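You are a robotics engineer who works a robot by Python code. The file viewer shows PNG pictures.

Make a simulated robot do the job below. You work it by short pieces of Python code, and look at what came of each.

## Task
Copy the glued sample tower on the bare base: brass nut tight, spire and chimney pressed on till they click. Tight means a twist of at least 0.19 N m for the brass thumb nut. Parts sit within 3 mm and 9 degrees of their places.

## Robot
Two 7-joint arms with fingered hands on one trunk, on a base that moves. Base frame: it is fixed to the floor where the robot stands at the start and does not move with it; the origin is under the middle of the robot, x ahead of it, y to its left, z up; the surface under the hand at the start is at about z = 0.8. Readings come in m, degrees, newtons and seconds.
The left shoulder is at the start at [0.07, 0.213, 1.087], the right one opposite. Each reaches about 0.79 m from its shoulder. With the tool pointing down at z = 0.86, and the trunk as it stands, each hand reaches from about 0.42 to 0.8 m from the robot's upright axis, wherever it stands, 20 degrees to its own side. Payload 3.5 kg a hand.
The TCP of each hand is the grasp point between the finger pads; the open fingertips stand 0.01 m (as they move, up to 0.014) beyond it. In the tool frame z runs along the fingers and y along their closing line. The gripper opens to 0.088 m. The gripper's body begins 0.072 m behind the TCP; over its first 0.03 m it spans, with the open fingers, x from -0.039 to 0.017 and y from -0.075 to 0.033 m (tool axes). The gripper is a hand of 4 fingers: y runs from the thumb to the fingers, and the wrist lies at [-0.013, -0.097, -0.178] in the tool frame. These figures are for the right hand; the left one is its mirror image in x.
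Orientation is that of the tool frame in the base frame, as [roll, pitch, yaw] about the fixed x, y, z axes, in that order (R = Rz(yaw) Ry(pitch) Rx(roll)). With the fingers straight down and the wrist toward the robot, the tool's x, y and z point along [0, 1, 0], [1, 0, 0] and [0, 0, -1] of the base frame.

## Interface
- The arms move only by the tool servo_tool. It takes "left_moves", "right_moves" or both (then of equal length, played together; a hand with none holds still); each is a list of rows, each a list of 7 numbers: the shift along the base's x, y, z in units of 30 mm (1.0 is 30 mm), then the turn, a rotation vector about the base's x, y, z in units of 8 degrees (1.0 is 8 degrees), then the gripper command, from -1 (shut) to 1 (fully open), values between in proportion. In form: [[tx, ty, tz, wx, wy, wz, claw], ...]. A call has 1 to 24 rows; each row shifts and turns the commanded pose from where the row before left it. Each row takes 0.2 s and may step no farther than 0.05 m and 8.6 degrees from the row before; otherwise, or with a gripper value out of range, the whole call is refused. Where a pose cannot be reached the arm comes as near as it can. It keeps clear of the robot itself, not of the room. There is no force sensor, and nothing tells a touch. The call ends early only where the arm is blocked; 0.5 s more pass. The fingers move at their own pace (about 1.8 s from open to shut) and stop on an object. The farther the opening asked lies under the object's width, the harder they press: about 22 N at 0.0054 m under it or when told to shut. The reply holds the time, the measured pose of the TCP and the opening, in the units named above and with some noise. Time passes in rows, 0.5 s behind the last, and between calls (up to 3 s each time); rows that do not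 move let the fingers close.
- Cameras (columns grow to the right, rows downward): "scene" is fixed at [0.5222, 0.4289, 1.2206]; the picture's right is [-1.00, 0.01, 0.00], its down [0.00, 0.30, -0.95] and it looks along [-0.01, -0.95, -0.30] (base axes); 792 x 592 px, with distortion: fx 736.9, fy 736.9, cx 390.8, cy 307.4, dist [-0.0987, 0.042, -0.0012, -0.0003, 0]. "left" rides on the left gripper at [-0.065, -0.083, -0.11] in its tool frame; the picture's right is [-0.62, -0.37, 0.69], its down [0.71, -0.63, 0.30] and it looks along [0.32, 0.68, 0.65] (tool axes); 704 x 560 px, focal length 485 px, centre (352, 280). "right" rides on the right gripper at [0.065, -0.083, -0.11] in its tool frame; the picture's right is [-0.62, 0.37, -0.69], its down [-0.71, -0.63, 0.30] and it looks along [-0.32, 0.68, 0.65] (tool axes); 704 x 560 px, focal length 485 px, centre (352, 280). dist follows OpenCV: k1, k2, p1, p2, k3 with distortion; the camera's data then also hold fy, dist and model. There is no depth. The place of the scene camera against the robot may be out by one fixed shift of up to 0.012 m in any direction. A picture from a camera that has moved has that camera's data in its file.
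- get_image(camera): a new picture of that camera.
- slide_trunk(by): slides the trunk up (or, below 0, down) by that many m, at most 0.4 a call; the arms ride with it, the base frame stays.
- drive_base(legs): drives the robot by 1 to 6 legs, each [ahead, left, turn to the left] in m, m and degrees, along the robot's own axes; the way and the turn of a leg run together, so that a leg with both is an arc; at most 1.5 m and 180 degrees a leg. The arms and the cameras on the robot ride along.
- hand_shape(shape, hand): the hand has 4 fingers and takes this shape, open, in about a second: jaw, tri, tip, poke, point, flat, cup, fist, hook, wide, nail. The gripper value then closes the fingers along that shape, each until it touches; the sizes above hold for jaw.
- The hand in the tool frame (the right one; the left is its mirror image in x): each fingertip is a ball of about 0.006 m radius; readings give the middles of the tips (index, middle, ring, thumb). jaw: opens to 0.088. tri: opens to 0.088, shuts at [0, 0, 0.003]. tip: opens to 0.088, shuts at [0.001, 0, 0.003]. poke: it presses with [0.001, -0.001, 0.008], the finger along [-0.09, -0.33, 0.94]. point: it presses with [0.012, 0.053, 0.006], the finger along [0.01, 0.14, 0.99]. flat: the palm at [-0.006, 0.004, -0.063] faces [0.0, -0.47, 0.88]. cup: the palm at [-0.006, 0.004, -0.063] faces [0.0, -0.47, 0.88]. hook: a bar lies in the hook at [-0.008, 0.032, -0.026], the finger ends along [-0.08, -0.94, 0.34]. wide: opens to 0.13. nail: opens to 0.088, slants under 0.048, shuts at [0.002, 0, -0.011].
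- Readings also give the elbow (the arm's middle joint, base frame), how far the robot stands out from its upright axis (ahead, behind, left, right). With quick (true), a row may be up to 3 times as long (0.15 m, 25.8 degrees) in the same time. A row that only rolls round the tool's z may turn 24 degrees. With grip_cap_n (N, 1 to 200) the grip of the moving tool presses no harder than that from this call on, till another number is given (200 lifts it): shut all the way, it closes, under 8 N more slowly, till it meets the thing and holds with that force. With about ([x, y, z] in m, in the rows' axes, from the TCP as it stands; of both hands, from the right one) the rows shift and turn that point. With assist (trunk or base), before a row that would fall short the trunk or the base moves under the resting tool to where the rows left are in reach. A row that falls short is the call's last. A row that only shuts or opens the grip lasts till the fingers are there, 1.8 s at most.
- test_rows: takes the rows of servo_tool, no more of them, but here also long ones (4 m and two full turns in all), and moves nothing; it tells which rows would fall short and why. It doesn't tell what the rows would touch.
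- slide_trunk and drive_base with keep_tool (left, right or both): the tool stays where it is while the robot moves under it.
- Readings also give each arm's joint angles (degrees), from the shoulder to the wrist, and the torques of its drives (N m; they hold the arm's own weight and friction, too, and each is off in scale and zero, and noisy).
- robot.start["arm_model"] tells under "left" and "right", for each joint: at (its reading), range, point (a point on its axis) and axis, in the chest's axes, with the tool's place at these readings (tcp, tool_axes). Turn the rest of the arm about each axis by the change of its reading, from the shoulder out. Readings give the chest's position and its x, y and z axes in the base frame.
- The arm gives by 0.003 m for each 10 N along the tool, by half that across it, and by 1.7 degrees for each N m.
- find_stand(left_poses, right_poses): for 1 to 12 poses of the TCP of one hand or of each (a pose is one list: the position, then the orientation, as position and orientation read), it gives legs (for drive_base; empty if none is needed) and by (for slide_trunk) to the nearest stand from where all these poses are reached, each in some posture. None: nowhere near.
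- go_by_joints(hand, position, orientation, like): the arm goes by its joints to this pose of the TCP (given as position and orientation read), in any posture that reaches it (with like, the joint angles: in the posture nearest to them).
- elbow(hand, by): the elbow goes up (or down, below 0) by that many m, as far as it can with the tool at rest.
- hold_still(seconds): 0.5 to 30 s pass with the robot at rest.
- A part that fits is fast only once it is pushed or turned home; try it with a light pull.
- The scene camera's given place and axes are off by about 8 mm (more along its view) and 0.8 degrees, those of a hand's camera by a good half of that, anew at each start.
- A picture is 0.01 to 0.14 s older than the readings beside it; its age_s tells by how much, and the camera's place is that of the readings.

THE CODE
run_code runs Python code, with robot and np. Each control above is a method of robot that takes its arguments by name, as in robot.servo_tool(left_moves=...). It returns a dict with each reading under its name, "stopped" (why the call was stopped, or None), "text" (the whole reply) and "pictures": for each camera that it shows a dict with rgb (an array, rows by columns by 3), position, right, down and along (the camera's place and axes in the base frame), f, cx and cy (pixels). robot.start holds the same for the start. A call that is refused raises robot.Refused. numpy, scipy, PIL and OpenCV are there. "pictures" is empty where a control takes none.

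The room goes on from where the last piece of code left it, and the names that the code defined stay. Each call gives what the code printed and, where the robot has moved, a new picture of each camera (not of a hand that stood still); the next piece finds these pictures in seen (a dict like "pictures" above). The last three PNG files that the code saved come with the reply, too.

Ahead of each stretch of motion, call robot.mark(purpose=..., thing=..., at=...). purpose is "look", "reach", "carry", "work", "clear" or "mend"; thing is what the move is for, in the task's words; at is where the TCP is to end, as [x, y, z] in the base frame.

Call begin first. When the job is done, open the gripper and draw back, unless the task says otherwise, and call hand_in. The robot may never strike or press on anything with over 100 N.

Request:
begin()

```text
The code runs in /workdir/runs/start0.
clock: 0.0
left_position: [0.4451, -0.0863, 1.0899]
left_orientation: [-179.9, -0.1, 90.0]
left_grip_width: 0.0877
left_shape: jaw
left_fingertips: [[-0.0046, 0.0495, 0.0015], [0.0089, 0.0496, 0.0023], [0.023, 0.0502, 0.0007], [0.0002, -0.0505, 0.0016]]
left_joint angles: [154.1, -9.0, 67.4, 89.7, 62.9, -26.9, 9.8]
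left_joint torques: [8.82, 6.66, 1.48, -4.53, 0.07, 0.4, -0.07]
left_elbow: [0.202, 0.1376, 1.338]
right_position: [0.3476, -0.4426, 1.119]
right_orientation: [-179.9, -0.2, 90.0]
right_grip_width: 0.0877
right_shape: jaw
right_fingertips: [[0.005, 0.0493, 0.0018], [-0.0096, 0.0501, 0.0022], [-0.0223, 0.0499, 0.0005], [0.0005, -0.049, 0.0007]]
right_joint angles: [169.8, -2.6, -74.1, 111.3, -60.3, -34.6, -22.0]
right_joint torques: [4.93, -5.38, -1.17, -4.7, -0.32, 0.34, 0.02]
right_elbow: [0.1313, -0.225, 1.3741]
trunk travel left (down, up): [-0.65, 0.19]
robot x, y, heading: [0.001, -0.0011, 0.1]
stands out: [0.509, 0.265, 0.272, 0.502]
chest position: [0.0023, -0.0013, 1.0866]
chest axes: [[1.0, 0.0, -0.002], [0.0, 1.0, 0.0015], [0.002, -0.0015, 1.0]]
at 0 s; pictures: scene, right, left
```

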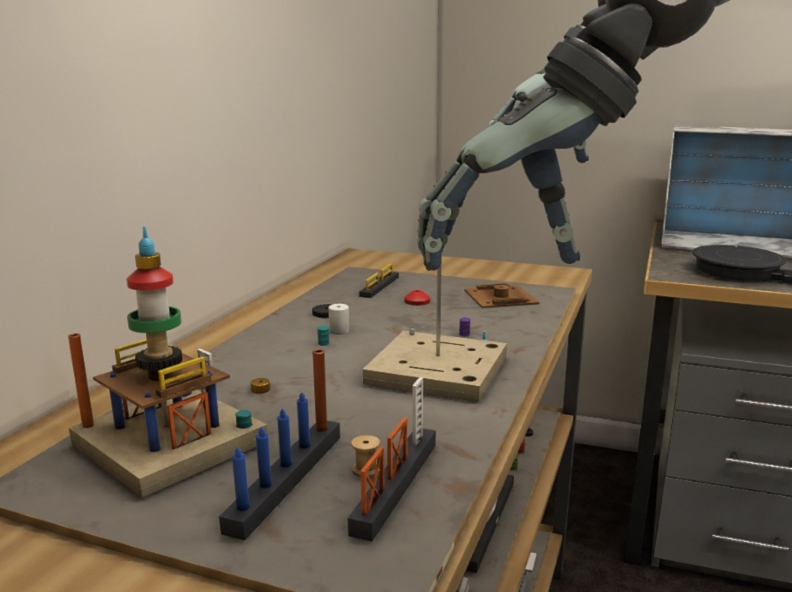

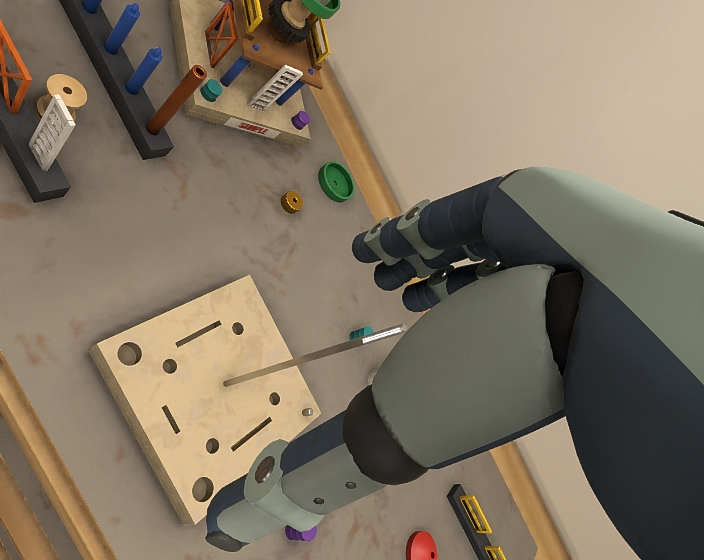

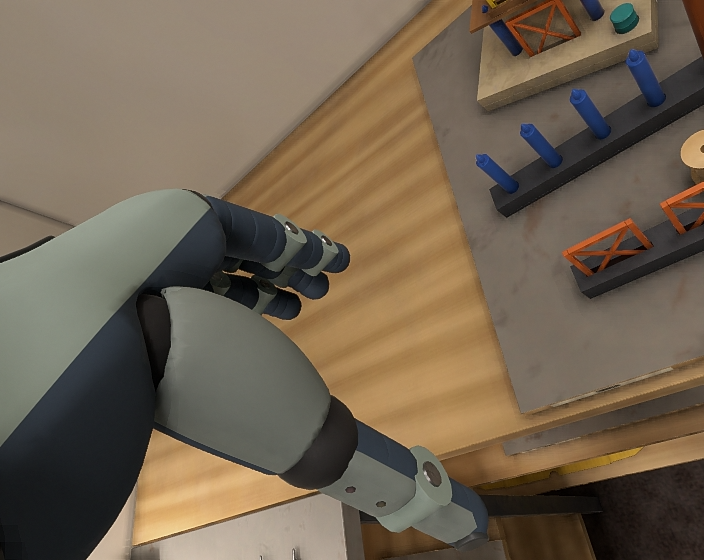

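```python
import numpy as np, cv2, json
from PIL import Image
S=robot.start
print(S.keys())
for k,p in S['pictures'].items():
    print(k,{a:(b if a!='rgb' else b.shape) for a,b in p.items()})
print(S['arm_model'])
def save(p,name,box=None,z=1):
    im=Image.fromarray(p['rgb'] if isinstance(p,dict) else p)
    if box: im=im.crop(box)
    if z!=1: im=im.resize((int(im.width*z),int(im.height*z)),Image.LANCZOS)
    im.save(name)
P0=S['pictures']
save(P0['scene'],'a.png',(50,210,290,510),4)
save(P0['scene'],'b.png',(290,240,560,420),5)
save(P0['right'],'c.png',(150,0,400,230),5)
```

```text
dict_keys(['stopped', 'text', 'clock', 'left_position', 'left_orientation', 'left_grip_width', 'left_shape', 'left_fingertips', 'left_joint angles', 'left_joint torques', 'left_elbow', 'right_position', 'right_orientation', 'right_grip_width', 'right_shape', 'right_fingertips', 'right_joint angles', 'right_joint torques', 'right_elbow', 'trunk travel left (down, up)', 'robot x, y, heading', 'stands out', 'chest position', 'chest axes', 'pictures', 'arm_model'])
scene {'position': array([0.5222, 0.4289, 1.2206]), 'right': array([-1.    ,  0.0053,  0.    ]), 'down': array([ 0.0016,  0.3018, -0.9534]), 'along': array([-0.0051, -0.9534, -0.3018]), 'f': 736.9, 'cx': 390.8, 'cy': 307.4, 'fy': 736.9, 'dist': array([-0.0987,  0.042 , -0.0012, -0.0003,  0.    ]), 'model': 'radial', 'age_s': 0.016, 'rgb': (592, 792, 3)}
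right {'position': array([ 0.2621, -0.3782,  1.2281]), 'right': array([ 0.3694, -0.6204,  0.6919]), 'down': array([-0.631 , -0.714 , -0.3032]), 'along': array([ 0.6822, -0.3246, -0.6552]), 'f': 485.2, 'cx': 352.0, 'cy': 280.0, 'age_s': 0.039, 'rgb': (560, 704, 3)}
left {'position': array([ 0.3614, -0.1511,  1.2007]), 'right': array([-0.3694, -0.6194, -0.6927]), 'down': array([-0.6307,  0.7146, -0.3027]), 'along': array([ 0.6825,  0.3251, -0.6546]), 'f': 485.2, 'cx': 352.0, 'cy': 280.0, 'age_s': 0.031, 'rgb': (560, 704, 3)}
{'left': {'at': [154.14, -8.99, 67.38, 89.68, 62.91, -26.87, 9.79], 'range': [[-66.0, 170.0], [-23.0, 147.0], [-147.0, 147.0], [2.0, 144.0], [-84.0, 84.0], [-115.0, 115.0], [-172.0, 172.0]], 'point': [[0.0678, 0.1471, 0.0001], [0.0678, 0.2146, 0.0], [0.1058, 0.2008, 0.0787], [0.2027, 0.1425, 0.254], [0.2784, -0.0642, 0.2154], [0.3431, -0.0698, 0.1835], [0.3763, -0.0699, 0.1396]], 'axis': [[0.0, -1.0, 0.0015], [-0.9007, 0.0007, 0.4344], [-0.4291, 0.1549, -0.8899], [0.8575, 0.3793, -0.3475], [0.4275, -0.1498, 0.8915], [-0.1357, -0.9856, -0.1005], [-0.604, 0.0019, 0.797]], 'slides': [False, False, False, False, False, False, False], 'tcp': [0.4404, -0.0829, 0.0059], 'tool_axes': [[0.0002, 1.0, -0.0022], [1.0, -0.0002, 0.0027], [0.0027, -0.0022, -1.0]]}, 'right': {'at': [169.75, -2.57, -74.07, 111.31, -60.33, -34.64, -21.97], 'range': [[-66.0, 170.0], [-23.0, 147.0], [-147.0, 147.0], [2.0, 144.0], [-84.0, 84.0], [-115.0, 115.0], [-172.0, 172.0]], 'point': [[0.0678, -0.1437, 0.0005], [0.0678, -0.2112, 0.0006], [0.0834, -0.2071, 0.0877], [0.1277, -0.2253, 0.2907], [0.1786, -0.4363, 0.237], [0.2449, -0.4517, 0.2127], [0.2781, -0.4518, 0.1688]], 'axis': [[0.0, -1.0, 0.0015], [0.9844, -0.0003, -0.1759], [0.1758, 0.0463, 0.9833], [0.9445, 0.2738, -0.1817], [-0.2646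, 0.3059, -0.9145], [-0.2982, -0.9278, -0.2241], [0.6041, -0.0017, -0.7969]], 'slides': [False, False, False, False, False, False, False], 'tcp': [0.3423, -0.4395, 0.0351], 'tool_axes': [[0.0001, 1.0, -0.0021], [1.0, -0.0001, 0.0029], [0.0029, -0.0021, -1.0]]}}
at 0 s; pictures: a.png, b.png, c.png
```

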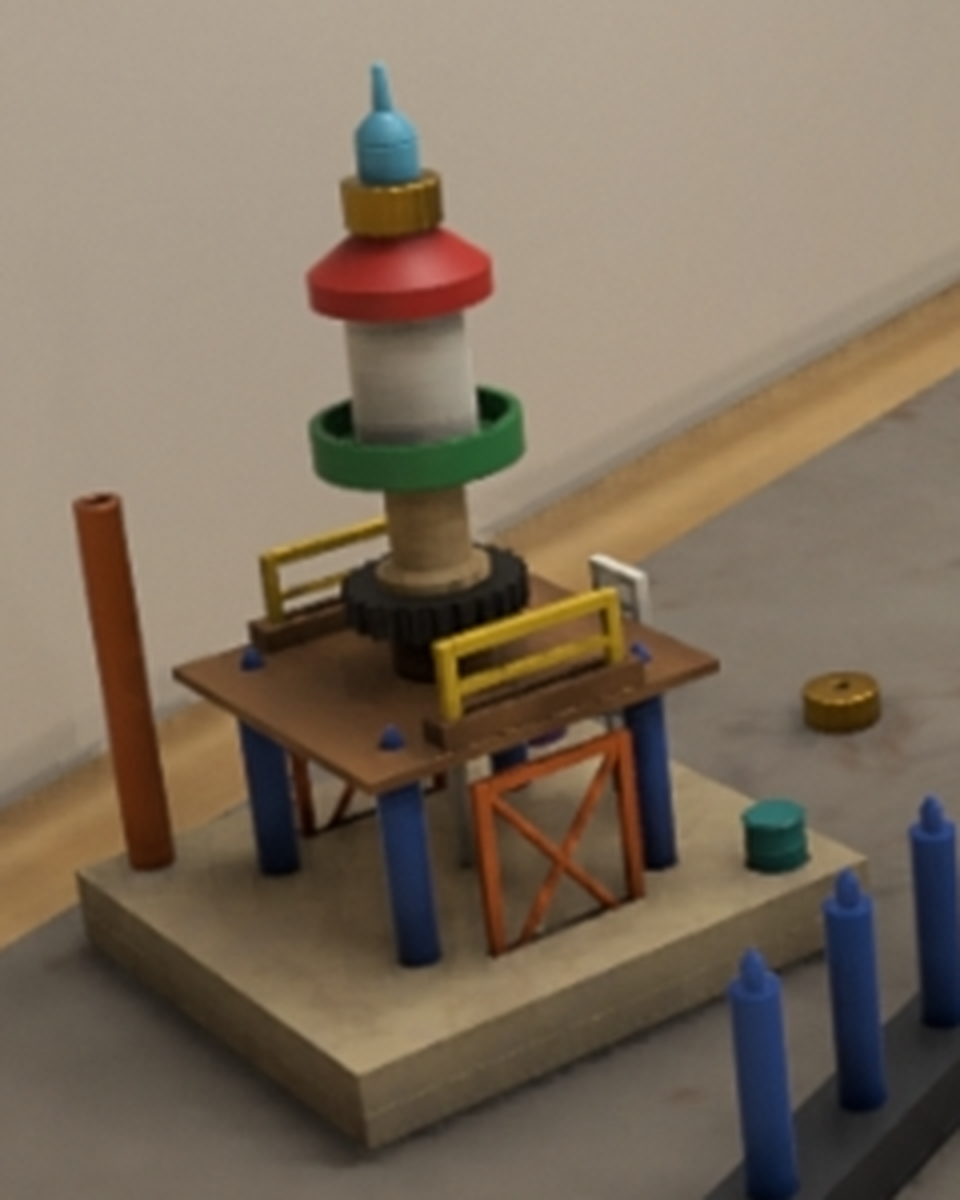

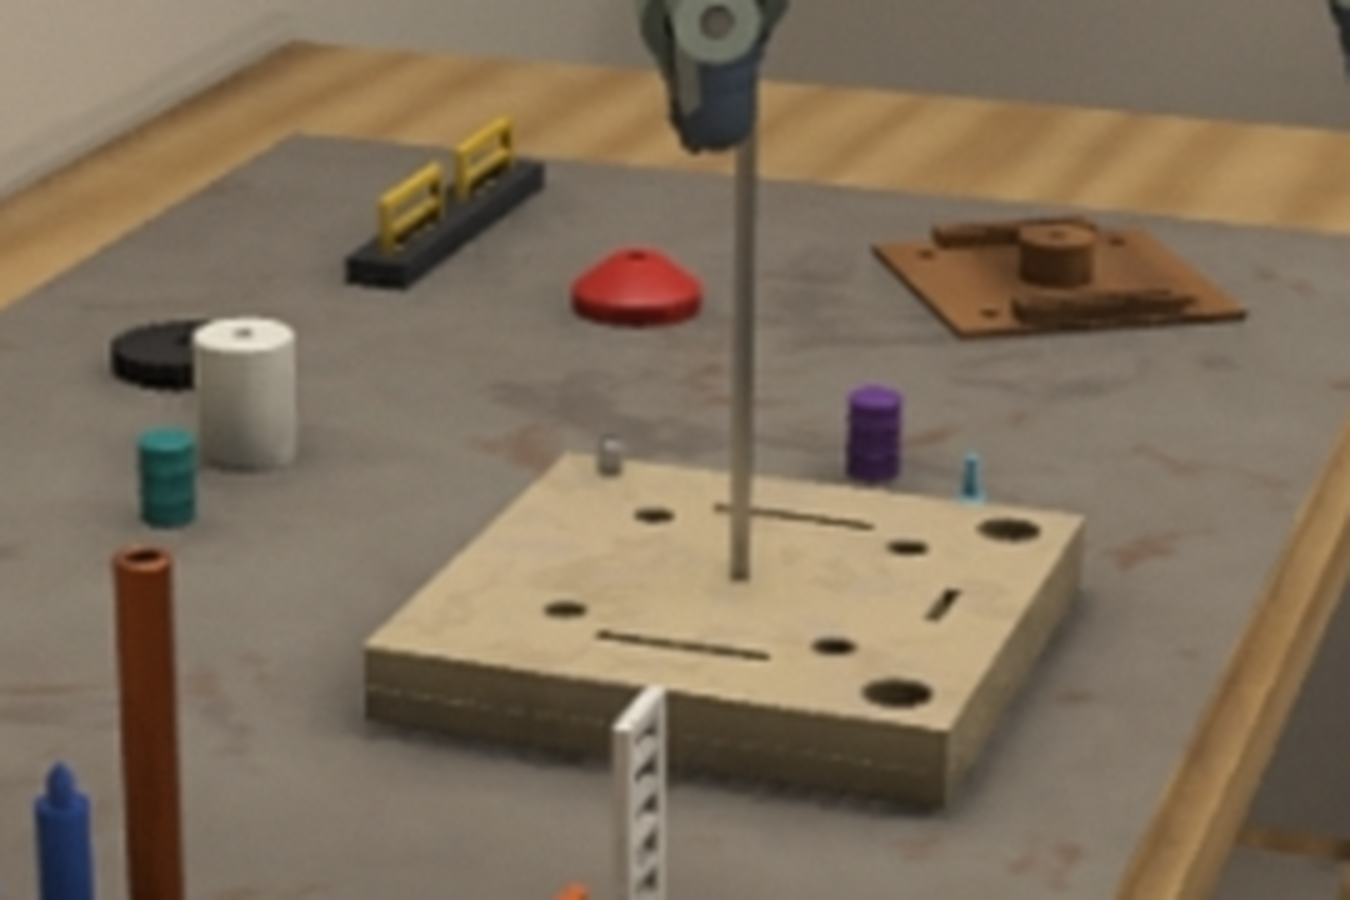

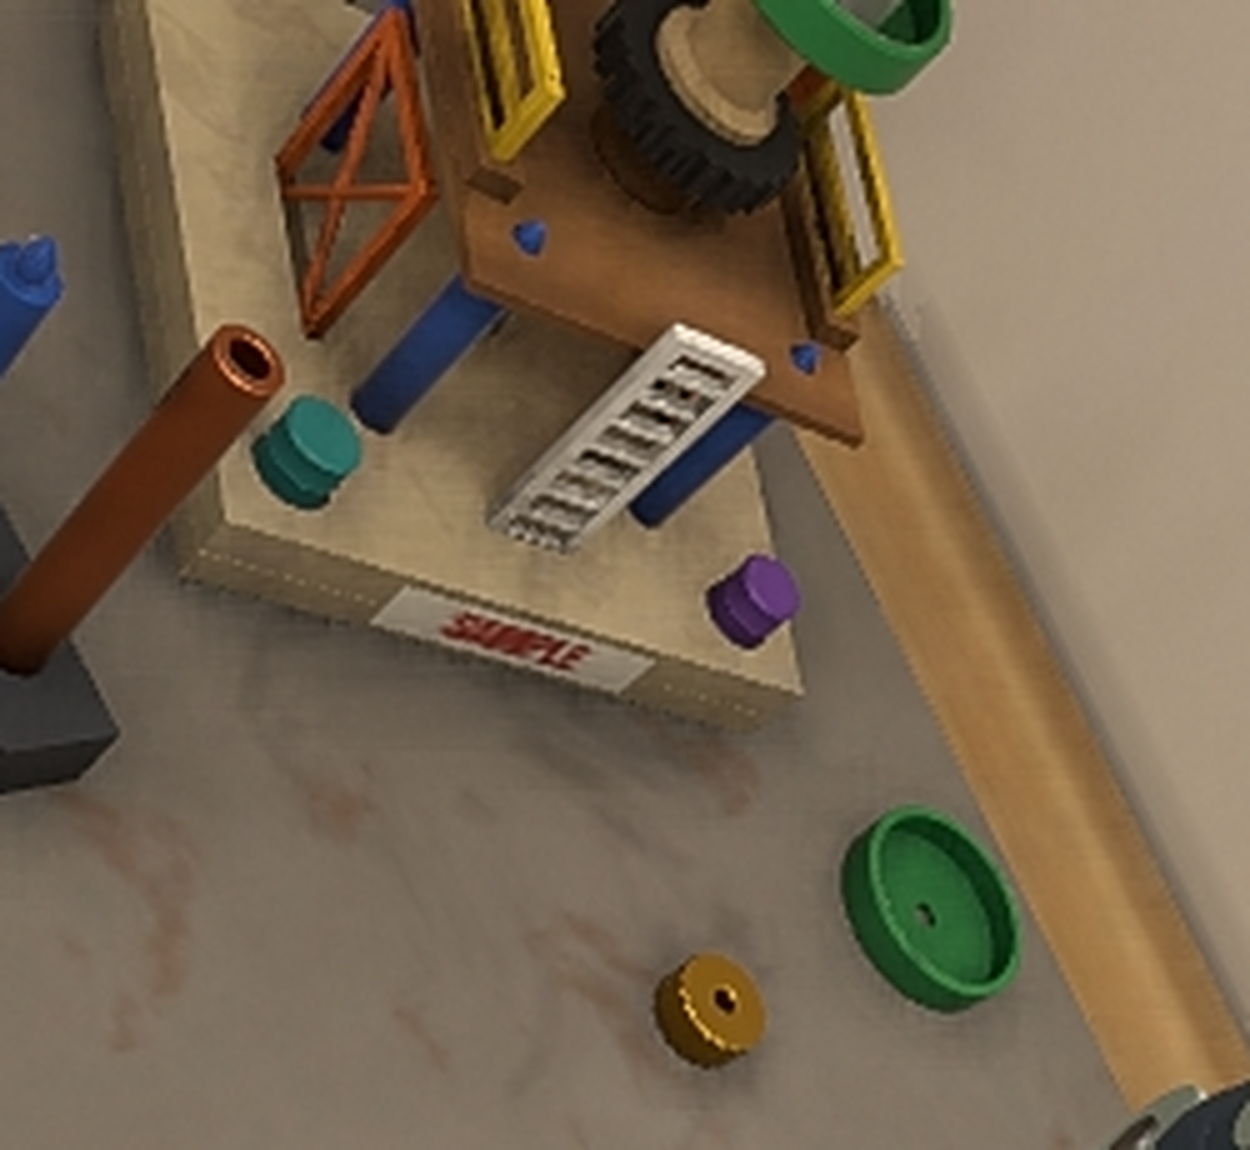

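```python
save(P0['right'],'a.png',(70,260,420,560),4)
save(P0['scene'],'b.png',(200,335,460,555),5)
save(P0['left'],'c.png',(454,0,704,310),4)
```

```text
at 0 s; pictures: a.png, b.png, c.png
```

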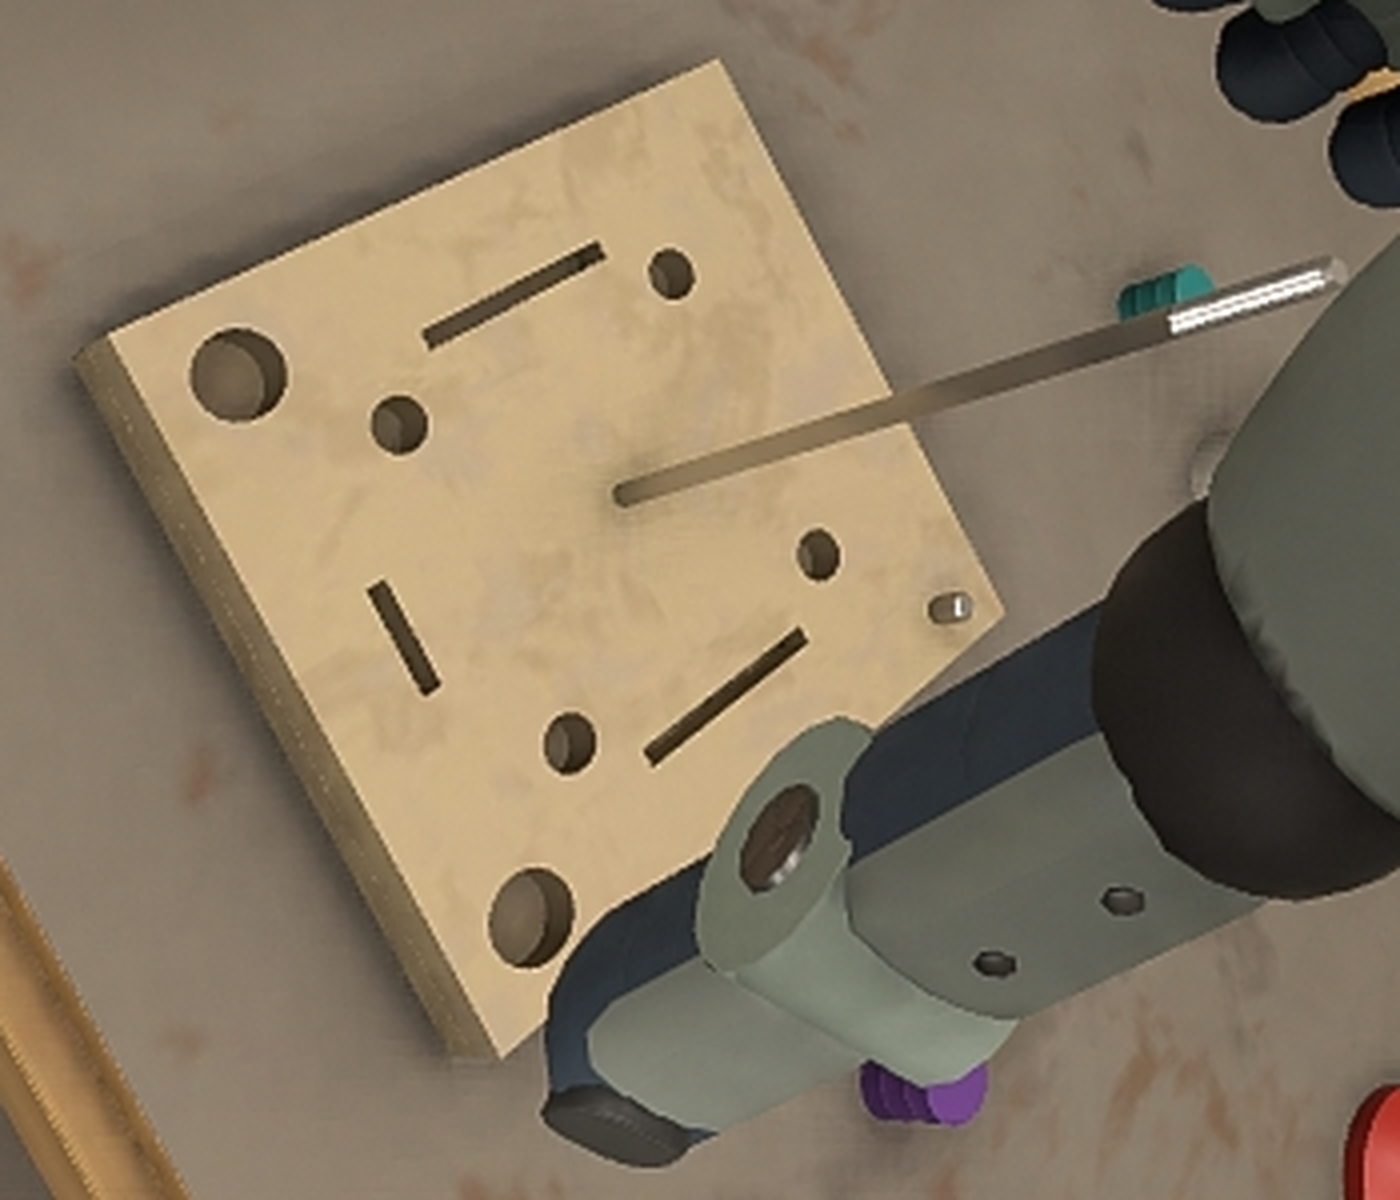

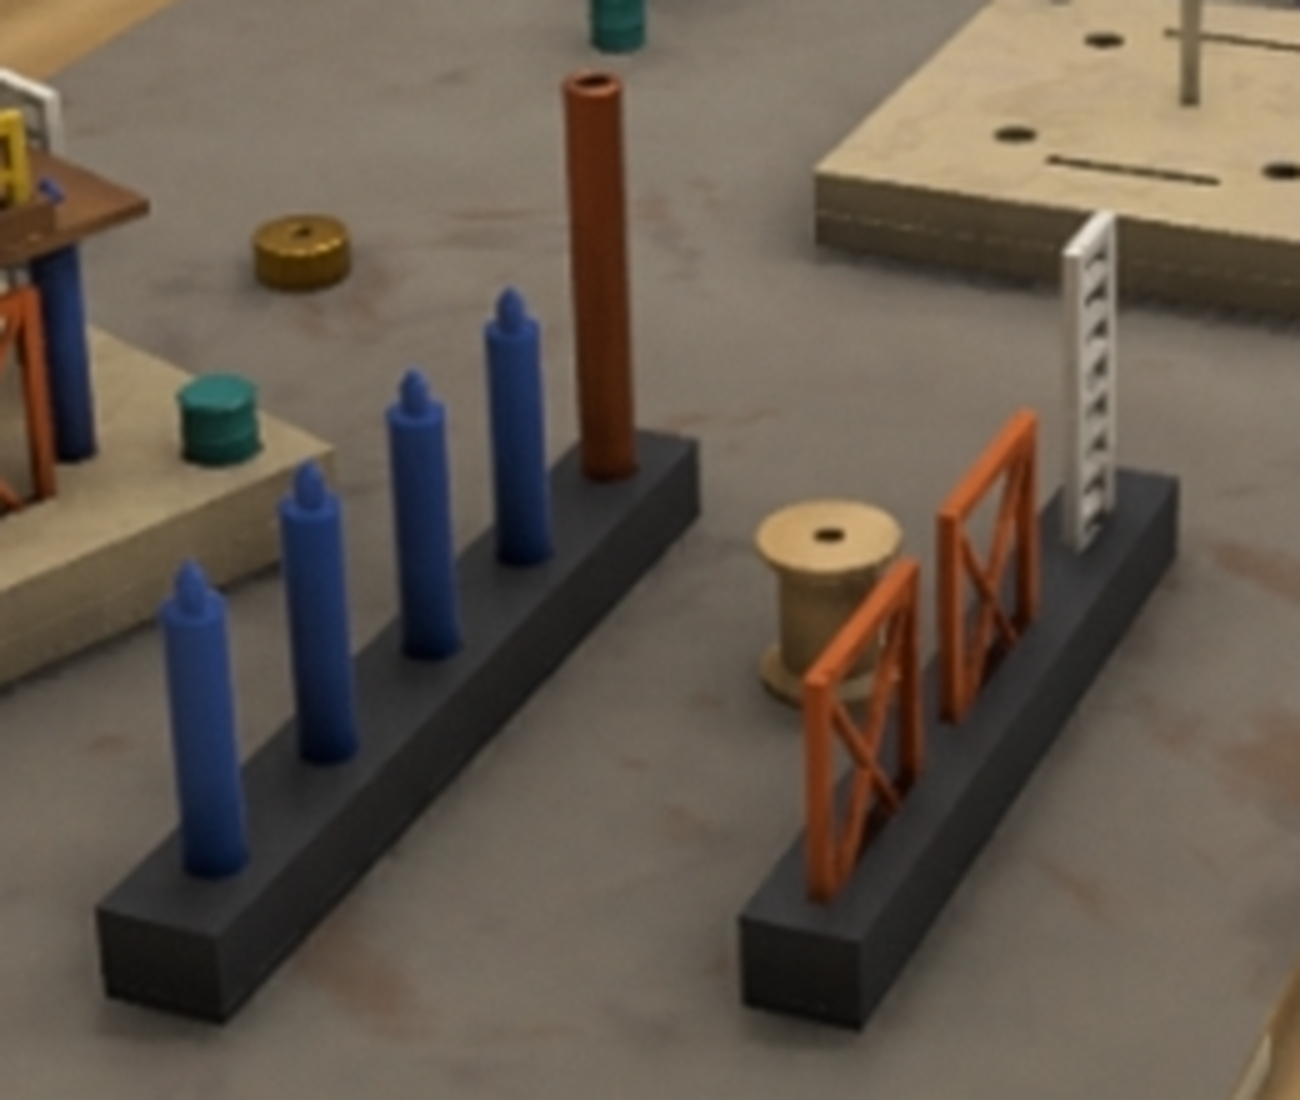

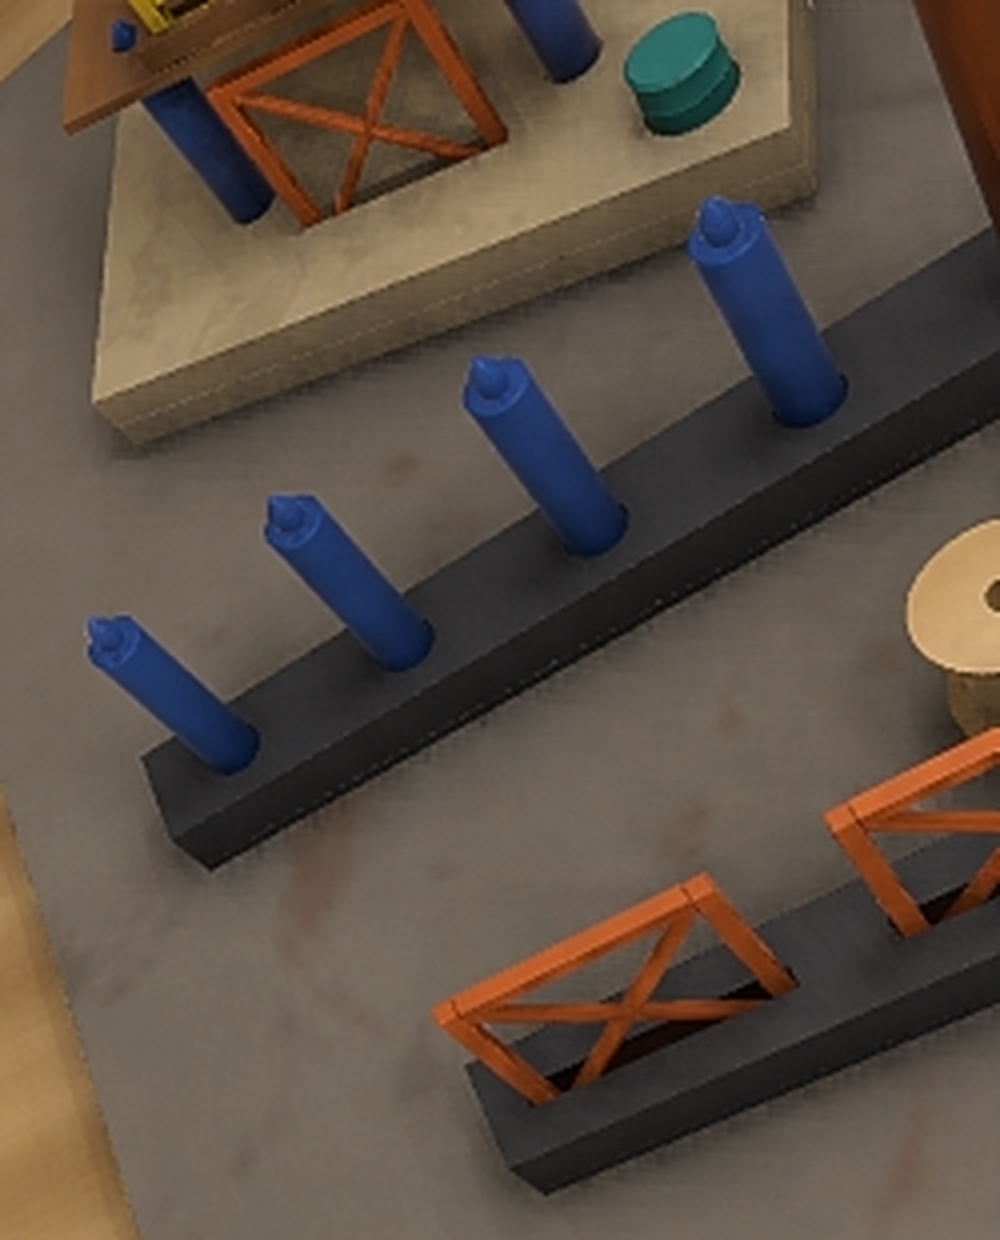

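```python
from scipy.spatial.transform import Rotation as Rot
from scipy.optimize import least_squares
np.set_printoptions(precision=4,suppress=True,linewidth=160)
def camR(p): return np.array([p['right'],p['down'],p['along']],float)  # world->cam rows
def ray(p,uv):
    x=(uv[0]-p['cx'])/p['f']; y=(uv[1]-p['cy'])/p.get('fy',p['f'])
    if p.get('dist') is not None:
        x,y=cv2.undistortPoints(np.array([[[x,y]]],float),np.eye(3),np.array(p['dist'],float))[0,0]
    d=camR(p).T@np.array([x,y,1.]); return np.array(p['position'],float),d/np.linalg.norm(d)
def proj(p,X):
    X=np.asarray(X,float); c=(X-p['position'])@camR(p).T
    x=c[...,0]/c[...,2]; y=c[...,1]/c[...,2]
    if p.get('dist') is not None:
        k1,k2,p1,p2,k3=p['dist']; r2=x*x+y*y; g=1+k1*r2+k2*r2**2+k3*r2**3
        x,y=x*g+2*p1*x*y+p2*(r2+2*x*x), y*g+p1*(r2+2*y*y)+2*p2*x*y
    return np.stack([p['cx']+p['f']*x,p['cy']+p.get('fy',p['f'])*y],-1)
def onz(p,uv,z):
    o,d=ray(p,uv); return o+d*(z-o[2])/d[2]
def tri(obs):
    A=np.zeros((3,3));b=np.zeros(3);rs=[ray(p,uv) for p,uv in obs]
    for o,d in rs:
        M=np.eye(3)-np.outer(d,d);A+=M;b+=M@o
    X=np.linalg.solve(A,b)
    return X,max(np.linalg.norm(np.cross(X-o,d)) for o,d in rs)
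def cr(x0,y0,z): return lambda X,Y:(x0+X/z,y0+Y/z)
r1=cr(70,260,4); s1=cr(290,240,5); s2=cr(200,335,5); l1=cr(454,0,4); r2=cr(150,0,5); s3=cr(50,210,4)
O={
'A':dict(right=r1(108,335),scene=s1(948,729)),
'B':dict(right=r1(718,58),scene=s1(366,646)),
'C':dict(right=r1(1004,612),scene=s1(568,453)),
'D':dict(right=r1(502,1057),scene=s1(1085,518)),
'bigA':dict(right=r1(239,374),scene=s1(897,692)),
'bigD':dict(right=r1(531,917),scene=s1(1009,529)),
'hA':dict(right=r1(399,425),scene=s1(833,646)),
'hB':dict(right=r1(671,274),scene=s1(565,609)),
'hC':dict(right=r1(818,555),scene=s1(654,515)),
'hD':dict(right=r1(570,743),scene=s1(908,547)),
'rod0':dict(right=r1(624,494),scene=s1(739,578)),
'pintop':dict(right=r1(962,606),scene=s1(610,438)),
'post1':dict(left=l1(97,620),scene=s2(189,562)),
'post2':dict(left=l1(277,497),scene=s2(309,460)),
'post3':dict(left=l1(479,359),scene=s2(413,369)),
'post4':dict(left=l1(713,199),scene=s2(510,286),right=r2(45,238)),
'chim':dict(right=r2(248,357),scene=s2(593,81)),
'nut':dict(right=r2(725,998),scene=s2(303,232)),
'tealS':dict(right=r2(322,436),scene=s2(219,391),left=l1(672,50)),
'sA':dict(right=r2(226,522),scene=s2(333,449),left=l1(790,125)),
'sB':dict(scene=s3(361,1075),left=l1(95,402)),
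'spool':dict(right=(67,90),scene=s2(829,535)),
'br1a':dict(left=l1(440,1012),scene=s2(818,682)),
'br1b':dict(left=l1(703,877),scene=s2(910,562)),
'br2a':dict(left=l1(830,817),scene=s2(947,513)),
'purple':dict(right=r1(958,1094),scene=s1(875,396)),
'teal':dict(right=r1(1192,290),scene=s1(167,439)),
}
for k,o in O.items():
    X,e=tri([(P0[c],uv) for c,uv in o.items()]); print(k,X,round(e*1000,1))
```

```text
A [ 0.4068 -0.4112  0.852 ] 0.7
B [ 0.5525 -0.4663  0.8513] 1.4
C [ 0.4961 -0.6089  0.8544] 1.9
D [ 0.3511 -0.5534  0.8551] 0.2
bigA [ 0.417  -0.4333  0.8525] 0.9
bigD [ 0.3736 -0.5435  0.8552] 0.9
hA [ 0.4304 -0.4633  0.8526] 1.1
hB [ 0.4997 -0.4895  0.8523] 1.6
hC [ 0.4728 -0.5574  0.854 ] 1.7
hD [ 0.4036 -0.5307  0.8547] 0.9
rod0 [ 0.4518 -0.5104  0.8532] 1.3
pintop [ 0.4837 -0.5918  0.8647] 2.5
post1 [ 0.6562 -0.1591  0.9028] 0.1
post2 [ 0.6405 -0.1966  0.9043] 0.1
post3 [ 0.6255 -0.2338  0.9054] 0.4
post4 [ 0.609  -0.2703  0.9062] 2.6
chim [ 0.5942 -0.3086  0.9364] 2.0
nut [ 0.6861 -0.4544  0.8388] 1.6
tealS [ 0.6801 -0.3109  0.8622] 2.4
sA [ 0.6561 -0.3119  0.8479] 2.1
sB [ 0.7649 -0.2002  0.8453] 0.1
spool [ 0.5433 -0.2529  0.8579] 1.3
br1a [ 0.5446 -0.1458  0.8876] 1.8
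br1b [ 0.5286 -0.1871  0.8891] 1.8
br2a [ 0.5213 -0.2044  0.8901] 1.4
purple [ 0.3997 -0.6519  0.8579] 2.0
teal [ 0.6162 -0.6164  0.8556] 2.6
at 0 s; pictures: none, as the robot has not moved
```

```python
sc=P0['scene']
zt=0.829
for n,uv in dict(edge_far=(591,270),edge_near=(441,585),edge_mid=(520,425),back_far=(350,248),back_near=(0,441),
   lantern=(339,330),gear=(325,313),roof=(417,301),deck1=(464.5,289.5),deck2=(482,307),deck3=(539,303),deck4=(520,286),rack3a=(359.5,296),rack3b=(371,297.5),rack3c=(398.5,277)).items():
    print(n,onz(sc,uv,zt))
for n,uv in dict(green=r2(915,915),edge1=(0,478),edge2=(45,560),edge3=(0,352),edge4=(118,560),roof=(420,548),rail=(455,486)).items():
    print('r',n,onz(P0['right'],uv,zt))
for n,uv in dict(e1=(704,372),e2=(420,452),e3=(135,540),wall1=(430,0),wall2=(222,195)).items():
    print('l',n,onz(P0['left'],uv,zt))
# heights along a vertical
def zon(p,uv,xy):
    o,d=ray(p,uv); t=((np.array(xy)-o[:2])@d[:2])/(d[:2]@d[:2]); X=o+t*d; return X[2],np.linalg.norm(X[:2]-xy)
print('rodtop',zon(P0['right'],r1(1345,270),(0.4518,-0.5104)),'thread',zon(P0['right'],r1(1172,325),(0.4518,-0.5104)))
print('desk',[onz(sc,(645,281),z) for z in (0.75,0.8,0.85,0.9)],[onz(sc,(628,560),0),onz(sc,(655,570),0),onz(sc,(556,585),0)])
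for k,o in {'sDeck':dict(scene=s3(719,662),right=r2(468,277)),'stipA':dict(scene=s3(641,648),right=r2(535,225)),'stipB':dict(scene=s3(391,728),left=l1(120,24)),'sDeckB':dict(scene=s3(375,787),left=l1(67,126))}.items():
    print(k,tri([(P0[c],uv) for c,uv in o.items()]))
sA=onz(sc,s2(333,449),0.847); sB=onz(sc,s3(361,1075),0.847); sC=onz(sc,s3(77,873),0.847); print(sA,sB,sC,onz(P0['right'],r2(802,692),0.847))
c=(sA+sC)/2; print(c)
for n,uv in dict(spiretop=(379,63),nut_top=(391,180),roofbot=(401,295),dishtop=(417,415),dishbot=(420,460),geartop=(436,575),deck=(440,660)).items(): print(n,zon(sc,s3(*uv),c[:2]))
```

```text
edge_far [ 0.0907 -1.0676  0.829 ]
edge_near [ 0.4789 -0.0632  0.829 ]
edge_mid [ 0.3662 -0.3492  0.829 ]
back_far [ 0.6096 -1.274   0.829 ]
back_near [ 0.9634 -0.3051  0.829 ]
lantern [ 0.5994 -0.6883  0.829 ]
gear [ 0.629  -0.7768  0.829 ]
roof [ 0.4679 -0.8463  0.829 ]
deck1 [ 0.3743 -0.9206  0.829 ]
deck2 [ 0.3545 -0.8096  0.829 ]
deck3 [ 0.2484 -0.8328  0.829 ]
deck4 [ 0.2635 -0.9446  0.829 ]
rack3a [ 0.5732 -0.8784  0.829 ]
rack3b [ 0.5517 -0.8687  0.829 ]
rack3c [ 0.4989 -1.0121  0.829 ]
r green [ 0.7717 -0.4794  0.829 ]
r edge1 [ 0.3109 -0.4299  0.829 ]
r edge2 [ 0.2886 -0.4865  0.829 ]
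r edge3 [ 0.3685 -0.3717  0.829 ]
r edge4 [ 0.3101 -0.5282  0.829 ]
r roof [ 0.4741 -0.8214  0.829 ]
r rail [ 0.5708 -0.854   0.829 ]
l e1 [ 0.4517 -0.1477  0.829 ]
l e2 [0.5376 0.0616 0.829 ]
l e3 [0.7351 0.5711 0.829 ]
l wall1 [ 0.9819 -0.2686  0.829 ]
l wall2 [1.1584 0.1758 0.829 ]
rodtop (np.float64(1.0542754831831707), np.float64(0.0006369707463803858)) thread (np.float64(1.0181308235631688), np.float64(0.0007763402771844737))
desk [array([-0.1012, -1.265 ,  0.75  ]), array([-0.035, -1.085,  0.8  ]), array([ 0.0312, -0.9051,  0.85  ]), array([ 0.0975, -0.7251,  0.9   ])] [array([-0.118 , -1.1941,  0.    ]), array([-0.1762, -1.1495,  0.    ]), array([ 0.0964, -1.0986,  0.    ])]
sDeck (array([ 0.6921, -0.3091,  0.9078]), np.float64(0.002066373026159625))
stipA (array([ 0.7133, -0.3083,  0.9126]), np.float64(0.0015487759880792908))
stipB (array([ 0.7671, -0.2579,  0.9115]), np.float64(0.0011640551200018294))
sDeckB (array([ 0.7655, -0.2361,  0.9058]), np.float64(0.00042778179256182744))
[ 0.6575 -0.3156  0.847 ] [ 0.7637 -0.1972  0.847 ] [ 0.8787 -0.3036  0.847 ] [ 0.7702 -0.4166  0.847 ]
[ 0.7681 -0.3096  0.847 ]
spiretop (np.float64(1.0750537697438627), np.float64(0.0022202848368605634))
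nut_top (np.float64(1.0442843601190037), np.float64(0.002048597211006317))
roofbot (np.float64(1.0133846031295444), np.float64(0.0023965662013626884))
dishtop (np.float64(0.9802131123066725), np.float64(0.0014166353753090318))
dishbot (np.float64(0.9676313680322666), np.float64(0.0018338994192615872))
geartop (np.float64(0.9346580050673572), np.float64(0.0007962002999302122))
deck (np.float64(0.9099741049368997), np.float64(0.0021164079383438716))
at 0 s; pictures: none, as the robot has not moved
```

```python
import time
rs=[robot.get_image(camera='right') for i in range(8)]
print(rs[0].keys()); print(rs[0]['text'])
ps=np.array([r['pictures']['right']['position'] for r in rs]); print(ps.mean(0),ps.std(0)*1000)
al=np.array([r['pictures']['right']['along'] for r in rs]); print(al.mean(0),np.degrees(al.std(0)))
if 'right_position' in rs[0]:
    for k in ['right_position','right_orientation','right_joint angles','right_joint torques','robot x, y, heading','right_grip_width']:
        a=np.array([r[k] for r in rs]); print(k,a.mean(0),a.std(0))
print([m for m in dir(robot) if not m.startswith('_')])
```

```text
dict_keys(['stopped', 'text', 'taken', 'pictures'])
taken
[ 0.2621 -0.3782  1.2281] [0. 0. 0.]
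[ 0.6822 -0.3246 -0.6552] [0. 0. 0.]
['Refused', 'start']
at 0 s; pictures: none, as the robot has not moved
```

```python
AM=S['arm_model']
def eul(o): return Rot.from_euler('xyz',o,degrees=True).as_matrix()
def toeul(R): return Rot.from_matrix(R).as_euler('xyz',degrees=True)
for h in ('left','right'):
    R=eul(S[h+'_orientation']); p=P0[h]
    print(h,R.T@(p['position']-np.array(S[h+'_position'])),'\n',camR(p)@R)
def rodr(a,t):
    K=np.array([[0,-a[2],a[1]],[a[2],0,-a[0]],[-a[1],a[0],0]]); return np.eye(3)+np.sin(t)*K+(1-np.cos(t))*K@K
AMn={h:dict(at=np.array(m['at']),rng=np.array(m['range']),pt=np.array(m['point']),ax=np.array(m['axis'])/np.linalg.norm(m['axis'],axis=1)[:,None],tcp=np.array(m['tcp']),R=np.array(m['tool_axes']).T) for h,m in AM.items()}
def fk(h,q,full=False):
    m=AMn[h]; R=np.eye(3); t=np.zeros(3); pts=[];axs=[]
    for i in range(7):
        p=R@m['pt'][i]+t; a=R@m['ax'][i]; pts.append(p);axs.append(a)
        Ri=rodr(a,np.radians(q[i]-m['at'][i])); R=Ri@R; t=Ri@(t-p)+p
    if full: return R@m['tcp']+t,R@m['R'],np.array(pts),np.array(axs)
    return R@m['tcp']+t,R@m['R']
def ik(h,p,R,q0,it=60,margin=2):
    m=AMn[h]; q=np.array(q0,float); lo=m['rng'][:,0]+margin; hi=m['rng'][:,1]-margin; q=np.clip(q,lo,hi)
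    for k in range(it):
        x,Rx,pts,axs=fk(h,q,True)
        e=np.r_[p-x,0.2*Rot.from_matrix(R@Rx.T).as_rotvec()]
        if np.linalg.norm(e)<2e-4: break
        J=np.vstack([np.cross(axs,x-pts).T,0.2*axs.T]); free=np.ones(7,bool)
        for _ in range(4):
            Jf=J*free; dq=np.degrees(Jf.T@np.linalg.solve(Jf@Jf.T+1e-4*np.eye(6),e))
            bad=free&(((q<=lo+1e-6)&(dq<0))|((q>=hi-1e-6)&(dq>0)))
            if not bad.any(): break
            free&=~bad
        s=min(1,15/max(1e-9,np.abs(dq).max())); q=np.clip(q+s*dq,lo,hi)
    return q,np.linalg.norm(e)
def Rz(d): return Rot.from_euler('z',d,degrees=True).as_matrix()
R_down=np.array([[0,1,0],[1,0,0],[0,0,-1.]]).T
def toolR(yaw,roll=0,pitch=0):
    # yaw: heading of tool y; roll: about tool y; pitch: about tool x
    return Rz(yaw)@R_down@Rot.from_euler('y',roll,degrees=True).as_matrix()@Rot.from_euler('x',pitch,degrees=True).as_matrix()
print(toolR(0,30)); print(toolR(0,0,20))
for h in ('left','right'): 
    x,R,pts,axs=fk(h,AMn[h]['at'],True); print(h,np.linalg.norm(pts[3]-pts[1]),np.linalg.norm(pts[5]-pts[3]),R.T@(pts[5]-x),R.T@axs[6])
# yaw ranges for right hand at several places (chest frame)
rng=np.random.default_rng(0)
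def reach(h,p,R,n=4):
    best=(None,9)
    for k in range(n):
        q0=AMn[h]['at'] if k==0 else rng.uniform(AMn[h]['rng'][:,0],AMn[h]['rng'][:,1])
        q,e=ik(h,np.array(p),R,q0)
        if e<best[1]: best=(q,e)
        if e<1e-3: break
    return best
for p in [(0.48,0,-0.2),(0.48,-0.1,-0.2),(0.48,0,-0.04),(0.48,-0.1,-0.04),(0.55,0,-0.2),(0.48,0,-0.3),(0.7,-0.2,-0.24),(0.72,-0.4,-0.22)]:
    print(p,[y for y in range(-120,181,15) if reach('right',p,toolR(y))[1]<1e-3])
```

```text
left [-0.0646 -0.0839 -0.1108] 
 [[-0.6206 -0.3682  0.6923]
 [ 0.7141 -0.6302  0.305 ]
 [ 0.324   0.6836  0.654 ]]
right [ 0.0648 -0.0857 -0.1087] 
 [[-0.618   0.3682 -0.6947]
 [-0.7151 -0.6305  0.3018]
 [-0.3269  0.6833  0.6529]]
[[ 0.     1.     0.   ]
 [ 0.866  0.     0.5  ]
 [ 0.5    0.    -0.866]]
[[ 0.      0.9397 -0.342 ]
 [ 1.      0.      0.    ]
 [ 0.     -0.342  -0.9397]]
left 0.29650028667777034 0.26410925769461396 [ 0.0127 -0.0968 -0.1779] [ 0.     -0.6018 -0.7986]
right 0.2965549358887827 0.2666023255712523 [-0.0126 -0.0969 -0.1779] [0.     0.6018 0.7987]
(0.48, 0, -0.2) [-45, -30, -15, 0, 15, 30, 45, 60, 75, 90, 105, 120, 135, 150, 165]
(0.48, -0.1, -0.2) [-90, -75, -60, -45, -30, -15, 0, 15, 30, 45, 60, 75, 90, 105, 120, 135, 150, 165, 180]
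(0.48, 0, -0.04) [-45, -30, -15, 0, 15, 30, 45, 60, 75, 90, 105, 120, 135, 150, 165]
(0.48, -0.1, -0.04) [-75, -60, -45, -30, -15, 0, 15, 30, 45, 60, 75, 90, 105, 120, 135, 150, 165]
(0.55, 0, -0.2) [-45, -30, -15, 0, 15, 30, 45, 60, 75, 90, 105, 120, 135]
(0.48, 0, -0.3) [-45, -30, -15, 0, 15, 30, 45, 60, 75, 90, 105, 120, 135, 150, 165, 180]
(0.7, -0.2, -0.24) [-60, -45, -30, -15, 0, 15, 30, 45]
(0.72, -0.4, -0.22) [-45, -30, -15, 0]
at 0 s; pictures: none, as the robot has not moved
```

```python
rs=[];cs=[]
for i in range(6):
    rs.append(robot.hold_still(seconds=0.5)); cs.append(robot.get_image(camera='right')['pictures']['right'])
print(rs[0]['text']); print(list(rs[0]['pictures']))
for k in ['right_position','right_orientation','left_position','right_joint angles','right_joint torques','robot x, y, heading','right_grip_width','chest position']:
    a=np.array([r[k] for r in rs]); print(k,a.mean(0),a.std(0))
for r,p in zip(rs,cs):
    R=eul(r['right_orientation']); print(r['right_position'],p['position'],p['along'],R.T@(p['position']-np.array(r['right_position'])))
```

```text
clock: 0.5
left_position: [0.4453, -0.0864, 1.0901]
left_orientation: [-179.8, -0.2, 90.0]
left_grip_width: 0.0877
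left_shape: jaw
left_fingertips: [[-0.0046, 0.0495, 0.0015], [0.0089, 0.0496, 0.0023], [0.023, 0.0502, 0.0007], [0.0002, -0.0505, 0.0016]]
left_joint angles: [154.1, -9.1, 67.3, 89.5, 62.9, -27.1, 9.6]
left_joint torques: [9.5, 6.22, 1.59, -4.52, 0.08, 0.4, -0.02]
left_elbow: [0.2047, 0.1415, 1.3414]
right_position: [0.3478, -0.4428, 1.1191]
right_orientation: [-179.9, -0.2, 90.0]
right_grip_width: 0.0877
right_shape: jaw
right_fingertips: [[0.005, 0.0493, 0.0018], [-0.0096, 0.0501, 0.0022], [-0.0223, 0.0499, 0.0005], [0.0005, -0.049, 0.0007]]
right_joint angles: [169.7, -2.5, -74.0, 111.2, -60.3, -34.7, -21.9]
right_joint torques: [4.57, -5.12, -1.08, -4.76, -0.34, 0.34, 0.06]
right_elbow: [0.1309, -0.2283, 1.3769]
trunk travel left (down, up): [-0.65, 0.19]
robot x, y, heading: [0.001, -0.0011, 0.1]
stands out: [0.509, 0.265, 0.272, 0.502]
chest position: [0.0023, -0.0013, 1.0866]
chest axes: [[1.0, 0.0, -0.002], [0.0, 1.0, 0.0016], [0.002, -0.0016, 1.0]]
[]
right_position [ 0.3478 -0.4428  1.1191] [0. 0. 0.]
right_orientation [-179.9   -0.2   90. ] [0. 0. 0.]
left_position [ 0.4452 -0.0864  1.0902] [0. 0. 0.]
right_joint angles [169.7  -2.5 -74.  111.2 -60.3 -34.7 -21.9] [0. 0. 0. 0. 0. 0. 0.]
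right_joint torques [ 4.8017 -5.3667 -1.0183 -4.655  -0.3167  0.33    0.0483] [0.1341 0.1283 0.0463 0.0645 0.016  0.0082 0.0069]
robot x, y, heading [ 0.001  -0.0011  0.1   ] [0. 0. 0.]
right_grip_width 0.0877 0.0
chest position [ 0.0023 -0.0013  1.0866] [0. 0. 0.]
[0.3478, -0.4428, 1.1191] [ 0.2624 -0.3785  1.2283] [ 0.6815 -0.3238 -0.6563] [ 0.0647 -0.0856 -0.1088]
[0.3478, -0.4428, 1.1191] [ 0.2624 -0.3785  1.2283] [ 0.6815 -0.3239 -0.6563] [ 0.0647 -0.0856 -0.1088]
[0.3478, -0.4428, 1.1191] [ 0.2624 -0.3785  1.2283] [ 0.6815 -0.3239 -0.6563] [ 0.0647 -0.0856 -0.1088]
[0.3478, -0.4428, 1.1191] [ 0.2624 -0.3785  1.2283] [ 0.6815 -0.3239 -0.6562] [ 0.0647 -0.0856 -0.1088]
[0.3478, -0.4428, 1.1191] [ 0.2624 -0.3785  1.2283] [ 0.6815 -0.324  -0.6563] [ 0.0647 -0.0856 -0.1088]
[0.3478, -0.4427, 1.1191] [ 0.2624 -0.3785  1.2283] [ 0.6815 -0.3239 -0.6563] [ 0.0646 -0.0856 -0.1088]
at 3 s; pictures: scene
```

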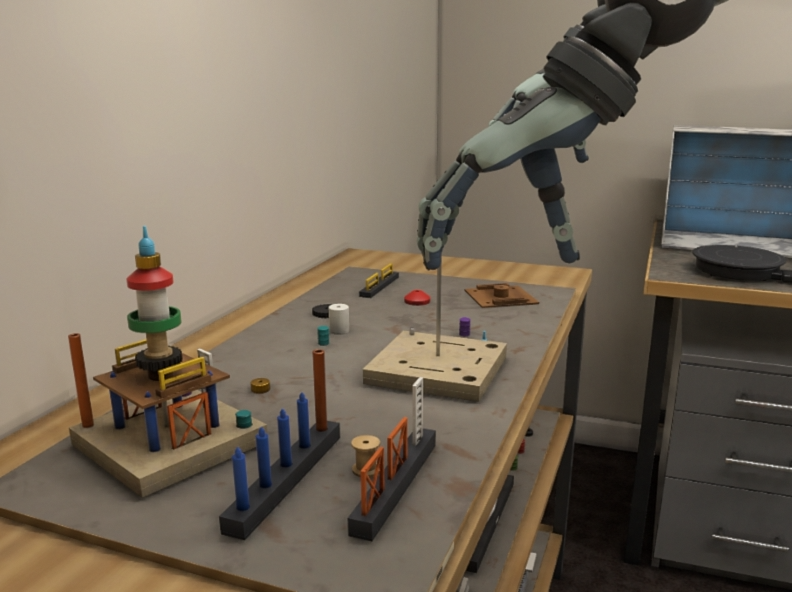

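```python
TH=-21.0
def uv2w(u,v,z=0): return Rz(TH)@np.array([u,v,z])
def w2uv(X): return Rz(-TH)@np.asarray(X,float)
tasks=[('left','post1',0.670,0.088,0.89,0,0),('left','post4',0.666,-0.032,0.89,30,0),('right','post3',0.667,0.008,0.89,30,0),('right','post4',0.666,-0.032,0.89,30,0),
('left','hA',0.569,-0.276,0.89,-20,0),('left','hB',0.643,-0.276,0.89,-30,0),('left','hC',0.643,-0.35,0.89,45,0),('left','hD',0.569,-0.35,0.89,45,0),
('right','hC',0.643,-0.35,0.89,30,0),('right','hD',0.569,-0.35,0.89,20,0),
('left','br1',0.561,0.039,0.88,0,0),('left','brL',0.606,-0.263,0.89,-90,0),('right','br2',0.56,-0.025,0.88,0,0),('right','br2up',0.56,-0.025,0.95,0,0),('right','brR',0.606,-0.363,0.89,90,0),
('left','lad',0.551,-0.313,0.91,0,0),('right','chim',0.666,-0.074,0.92,30,0),('left','spool',0.598,-0.04,0.85,0,-30),('left','spooltop',0.606,-0.313,1.1,0,-30),('left','spoolbot',0.606,-0.313,0.96,0,-30),
('left','dish',0.893,-0.168,0.838,30,-30),('right','dish',0.893,-0.168,0.838,0,30),('left','nut',0.804,-0.176,0.838,0,0),('right','nut',0.804,-0.176,0.838,15,0),
('right','teal',0.797,-0.352,0.85,0,0),('right','deck',0.606,-0.706,0.845,0,30),('right','decktop',0.606,-0.313,1.08,0,30),('right','deckbot',0.606,-0.313,0.92,0,30),
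('right','rail1',0.84,-0.65,0.865,0,0),('right','rail2',0.84,-0.715,0.865,0,0),('right','gear',0.867,-0.498,0.836,-20,30),('right','railR',0.606,-0.358,0.94,90,0),('left','railL',0.606,-0.268,0.94,-90,0),('right','railL',0.606,-0.268,0.94,-90,0)]
for st in [(0.10,-0.2),(0.10,-0.3),(0.14,-0.3),(0.14,-0.4)]:
    bad=[]
    for h,n,u,v,z,yaw,roll in tasks:
        q,e=reach(h,(u-st[0],v-st[1],z-1.087),toolR(yaw,roll),n=5)
        if e>1e-3: bad.append(f'{h[0]}:{n}({e*1000:.0f})')
    print(st,bad)
```

```text
(0.1, -0.2) ['r:post3(9)', 'l:hC(39)', 'l:hD(66)', 'r:br2(12)', 'r:br2up(12)', 'l:dish(24)', 'r:dish(56)', 'r:rail1(34)', 'r:rail2(60)', 'r:gear(9)', 'r:railL(16)']
(0.1, -0.3) ['r:post3(70)', 'r:post4(45)', 'l:hC(22)', 'l:hD(15)', 'r:br2(74)', 'r:br2up(72)', 'r:chim(20)', 'l:dish(10)', 'r:dish(82)', 'r:nut(73)', 'r:rail1(4)', 'r:rail2(22)', 'r:railL(59)']
(0.14, -0.3) ['r:post3(64)', 'r:post4(37)', 'l:hC(17)', 'l:hD(14)', 'r:br2(72)', 'r:br2up(72)', 'r:chim(10)', 'r:dish(50)', 'r:nut(7)', 'r:railL(49)']
(0.14, -0.4) ['r:post3(157)', 'r:post4(102)', 'r:br2(122)', 'r:br2up(138)', 'r:chim(76)', 'r:dish(114)', 'r:nut(92)', 'r:decktop(24)', 'r:railL(96)']
at 3 s; pictures: none, as the robot has not moved
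```

```python
t1=[('post1',0.670,0.088,0.89,[30,45,60]),('post4',0.666,-0.032,0.89,[0,30]),('hA',0.569,-0.276,0.89,[-45,-60]),('hB',0.643,-0.276,0.89,[-45]),('hC',0.643,-0.35,0.89,[30]),('hD',0.569,-0.35,0.89,[20]),
('br1',0.561,0.039,0.88,[0]),('br1up',0.561,0.039,0.96,[0]),('brL',0.606,-0.263,0.89,[-90]),('brLup',0.606,-0.263,0.96,[-90]),('brR',0.606,-0.363,0.89,[90]),('brRup',0.606,-0.363,0.96,[90]),('lad',0.551,-0.313,0.91,[0]),('chim',0.669,-0.376,0.93,[30]),('teal',0.797,-0.352,0.85,[0,-20]),('purple',0.609,-0.464,0.85,[0]),('bigA',0.545,-0.254,0.87,[-45])]
def chestpose(st,u,v,z,yaw,roll=0,dz=0):
    Rb=Rz(-st[2]); return Rb@np.array([u-st[0],v-st[1],z-1.087-dz]),toolR(yaw-st[2],roll)
for st in [(0.05,0,21),(0.05,-0.03,0),(0.1,-0.03,0),(0.1,-0.08,0),(0.1,-0.08,10),(0.12,-0.05,-10),(0.1,-0.12,15)]:
    bad=[]
    for n,u,v,z,yaws in t1:
        e=min(reach('right',*chestpose(st,u,v,z,y),n=4)[1] for y in yaws)
        if e>1e-3: bad.append(f'{n}({e*1000:.0f})')
    print(st,bad)
def posel(u,v,z,yaw,roll=0): return list(uv2w(u,v,z).round(4))+list(toeul(toolR(yaw+TH,roll)).round(1))
print(robot.find_stand(right_poses=[posel(*t[1:4],t[4][0]) for t in t1 if t[0] in ('post1','hA','hB','hC','br1','br1up','brL','brLup','brR','lad','teal','purple')])['text'])
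```

```text
(0.05, 0, 21) []
(0.05, -0.03, 0) ['teal(1)']
(0.1, -0.03, 0) []
(0.1, -0.08, 0) []
(0.1, -0.08, 10) []
(0.12, -0.05, -10) []
(0.1, -0.12, 15) ['lad(7)']
legs: [[0.075, -0.075, 0.0], [0.0, 0.0, 15.0]]
by: 0.1
at 3 s; pictures: scene
```

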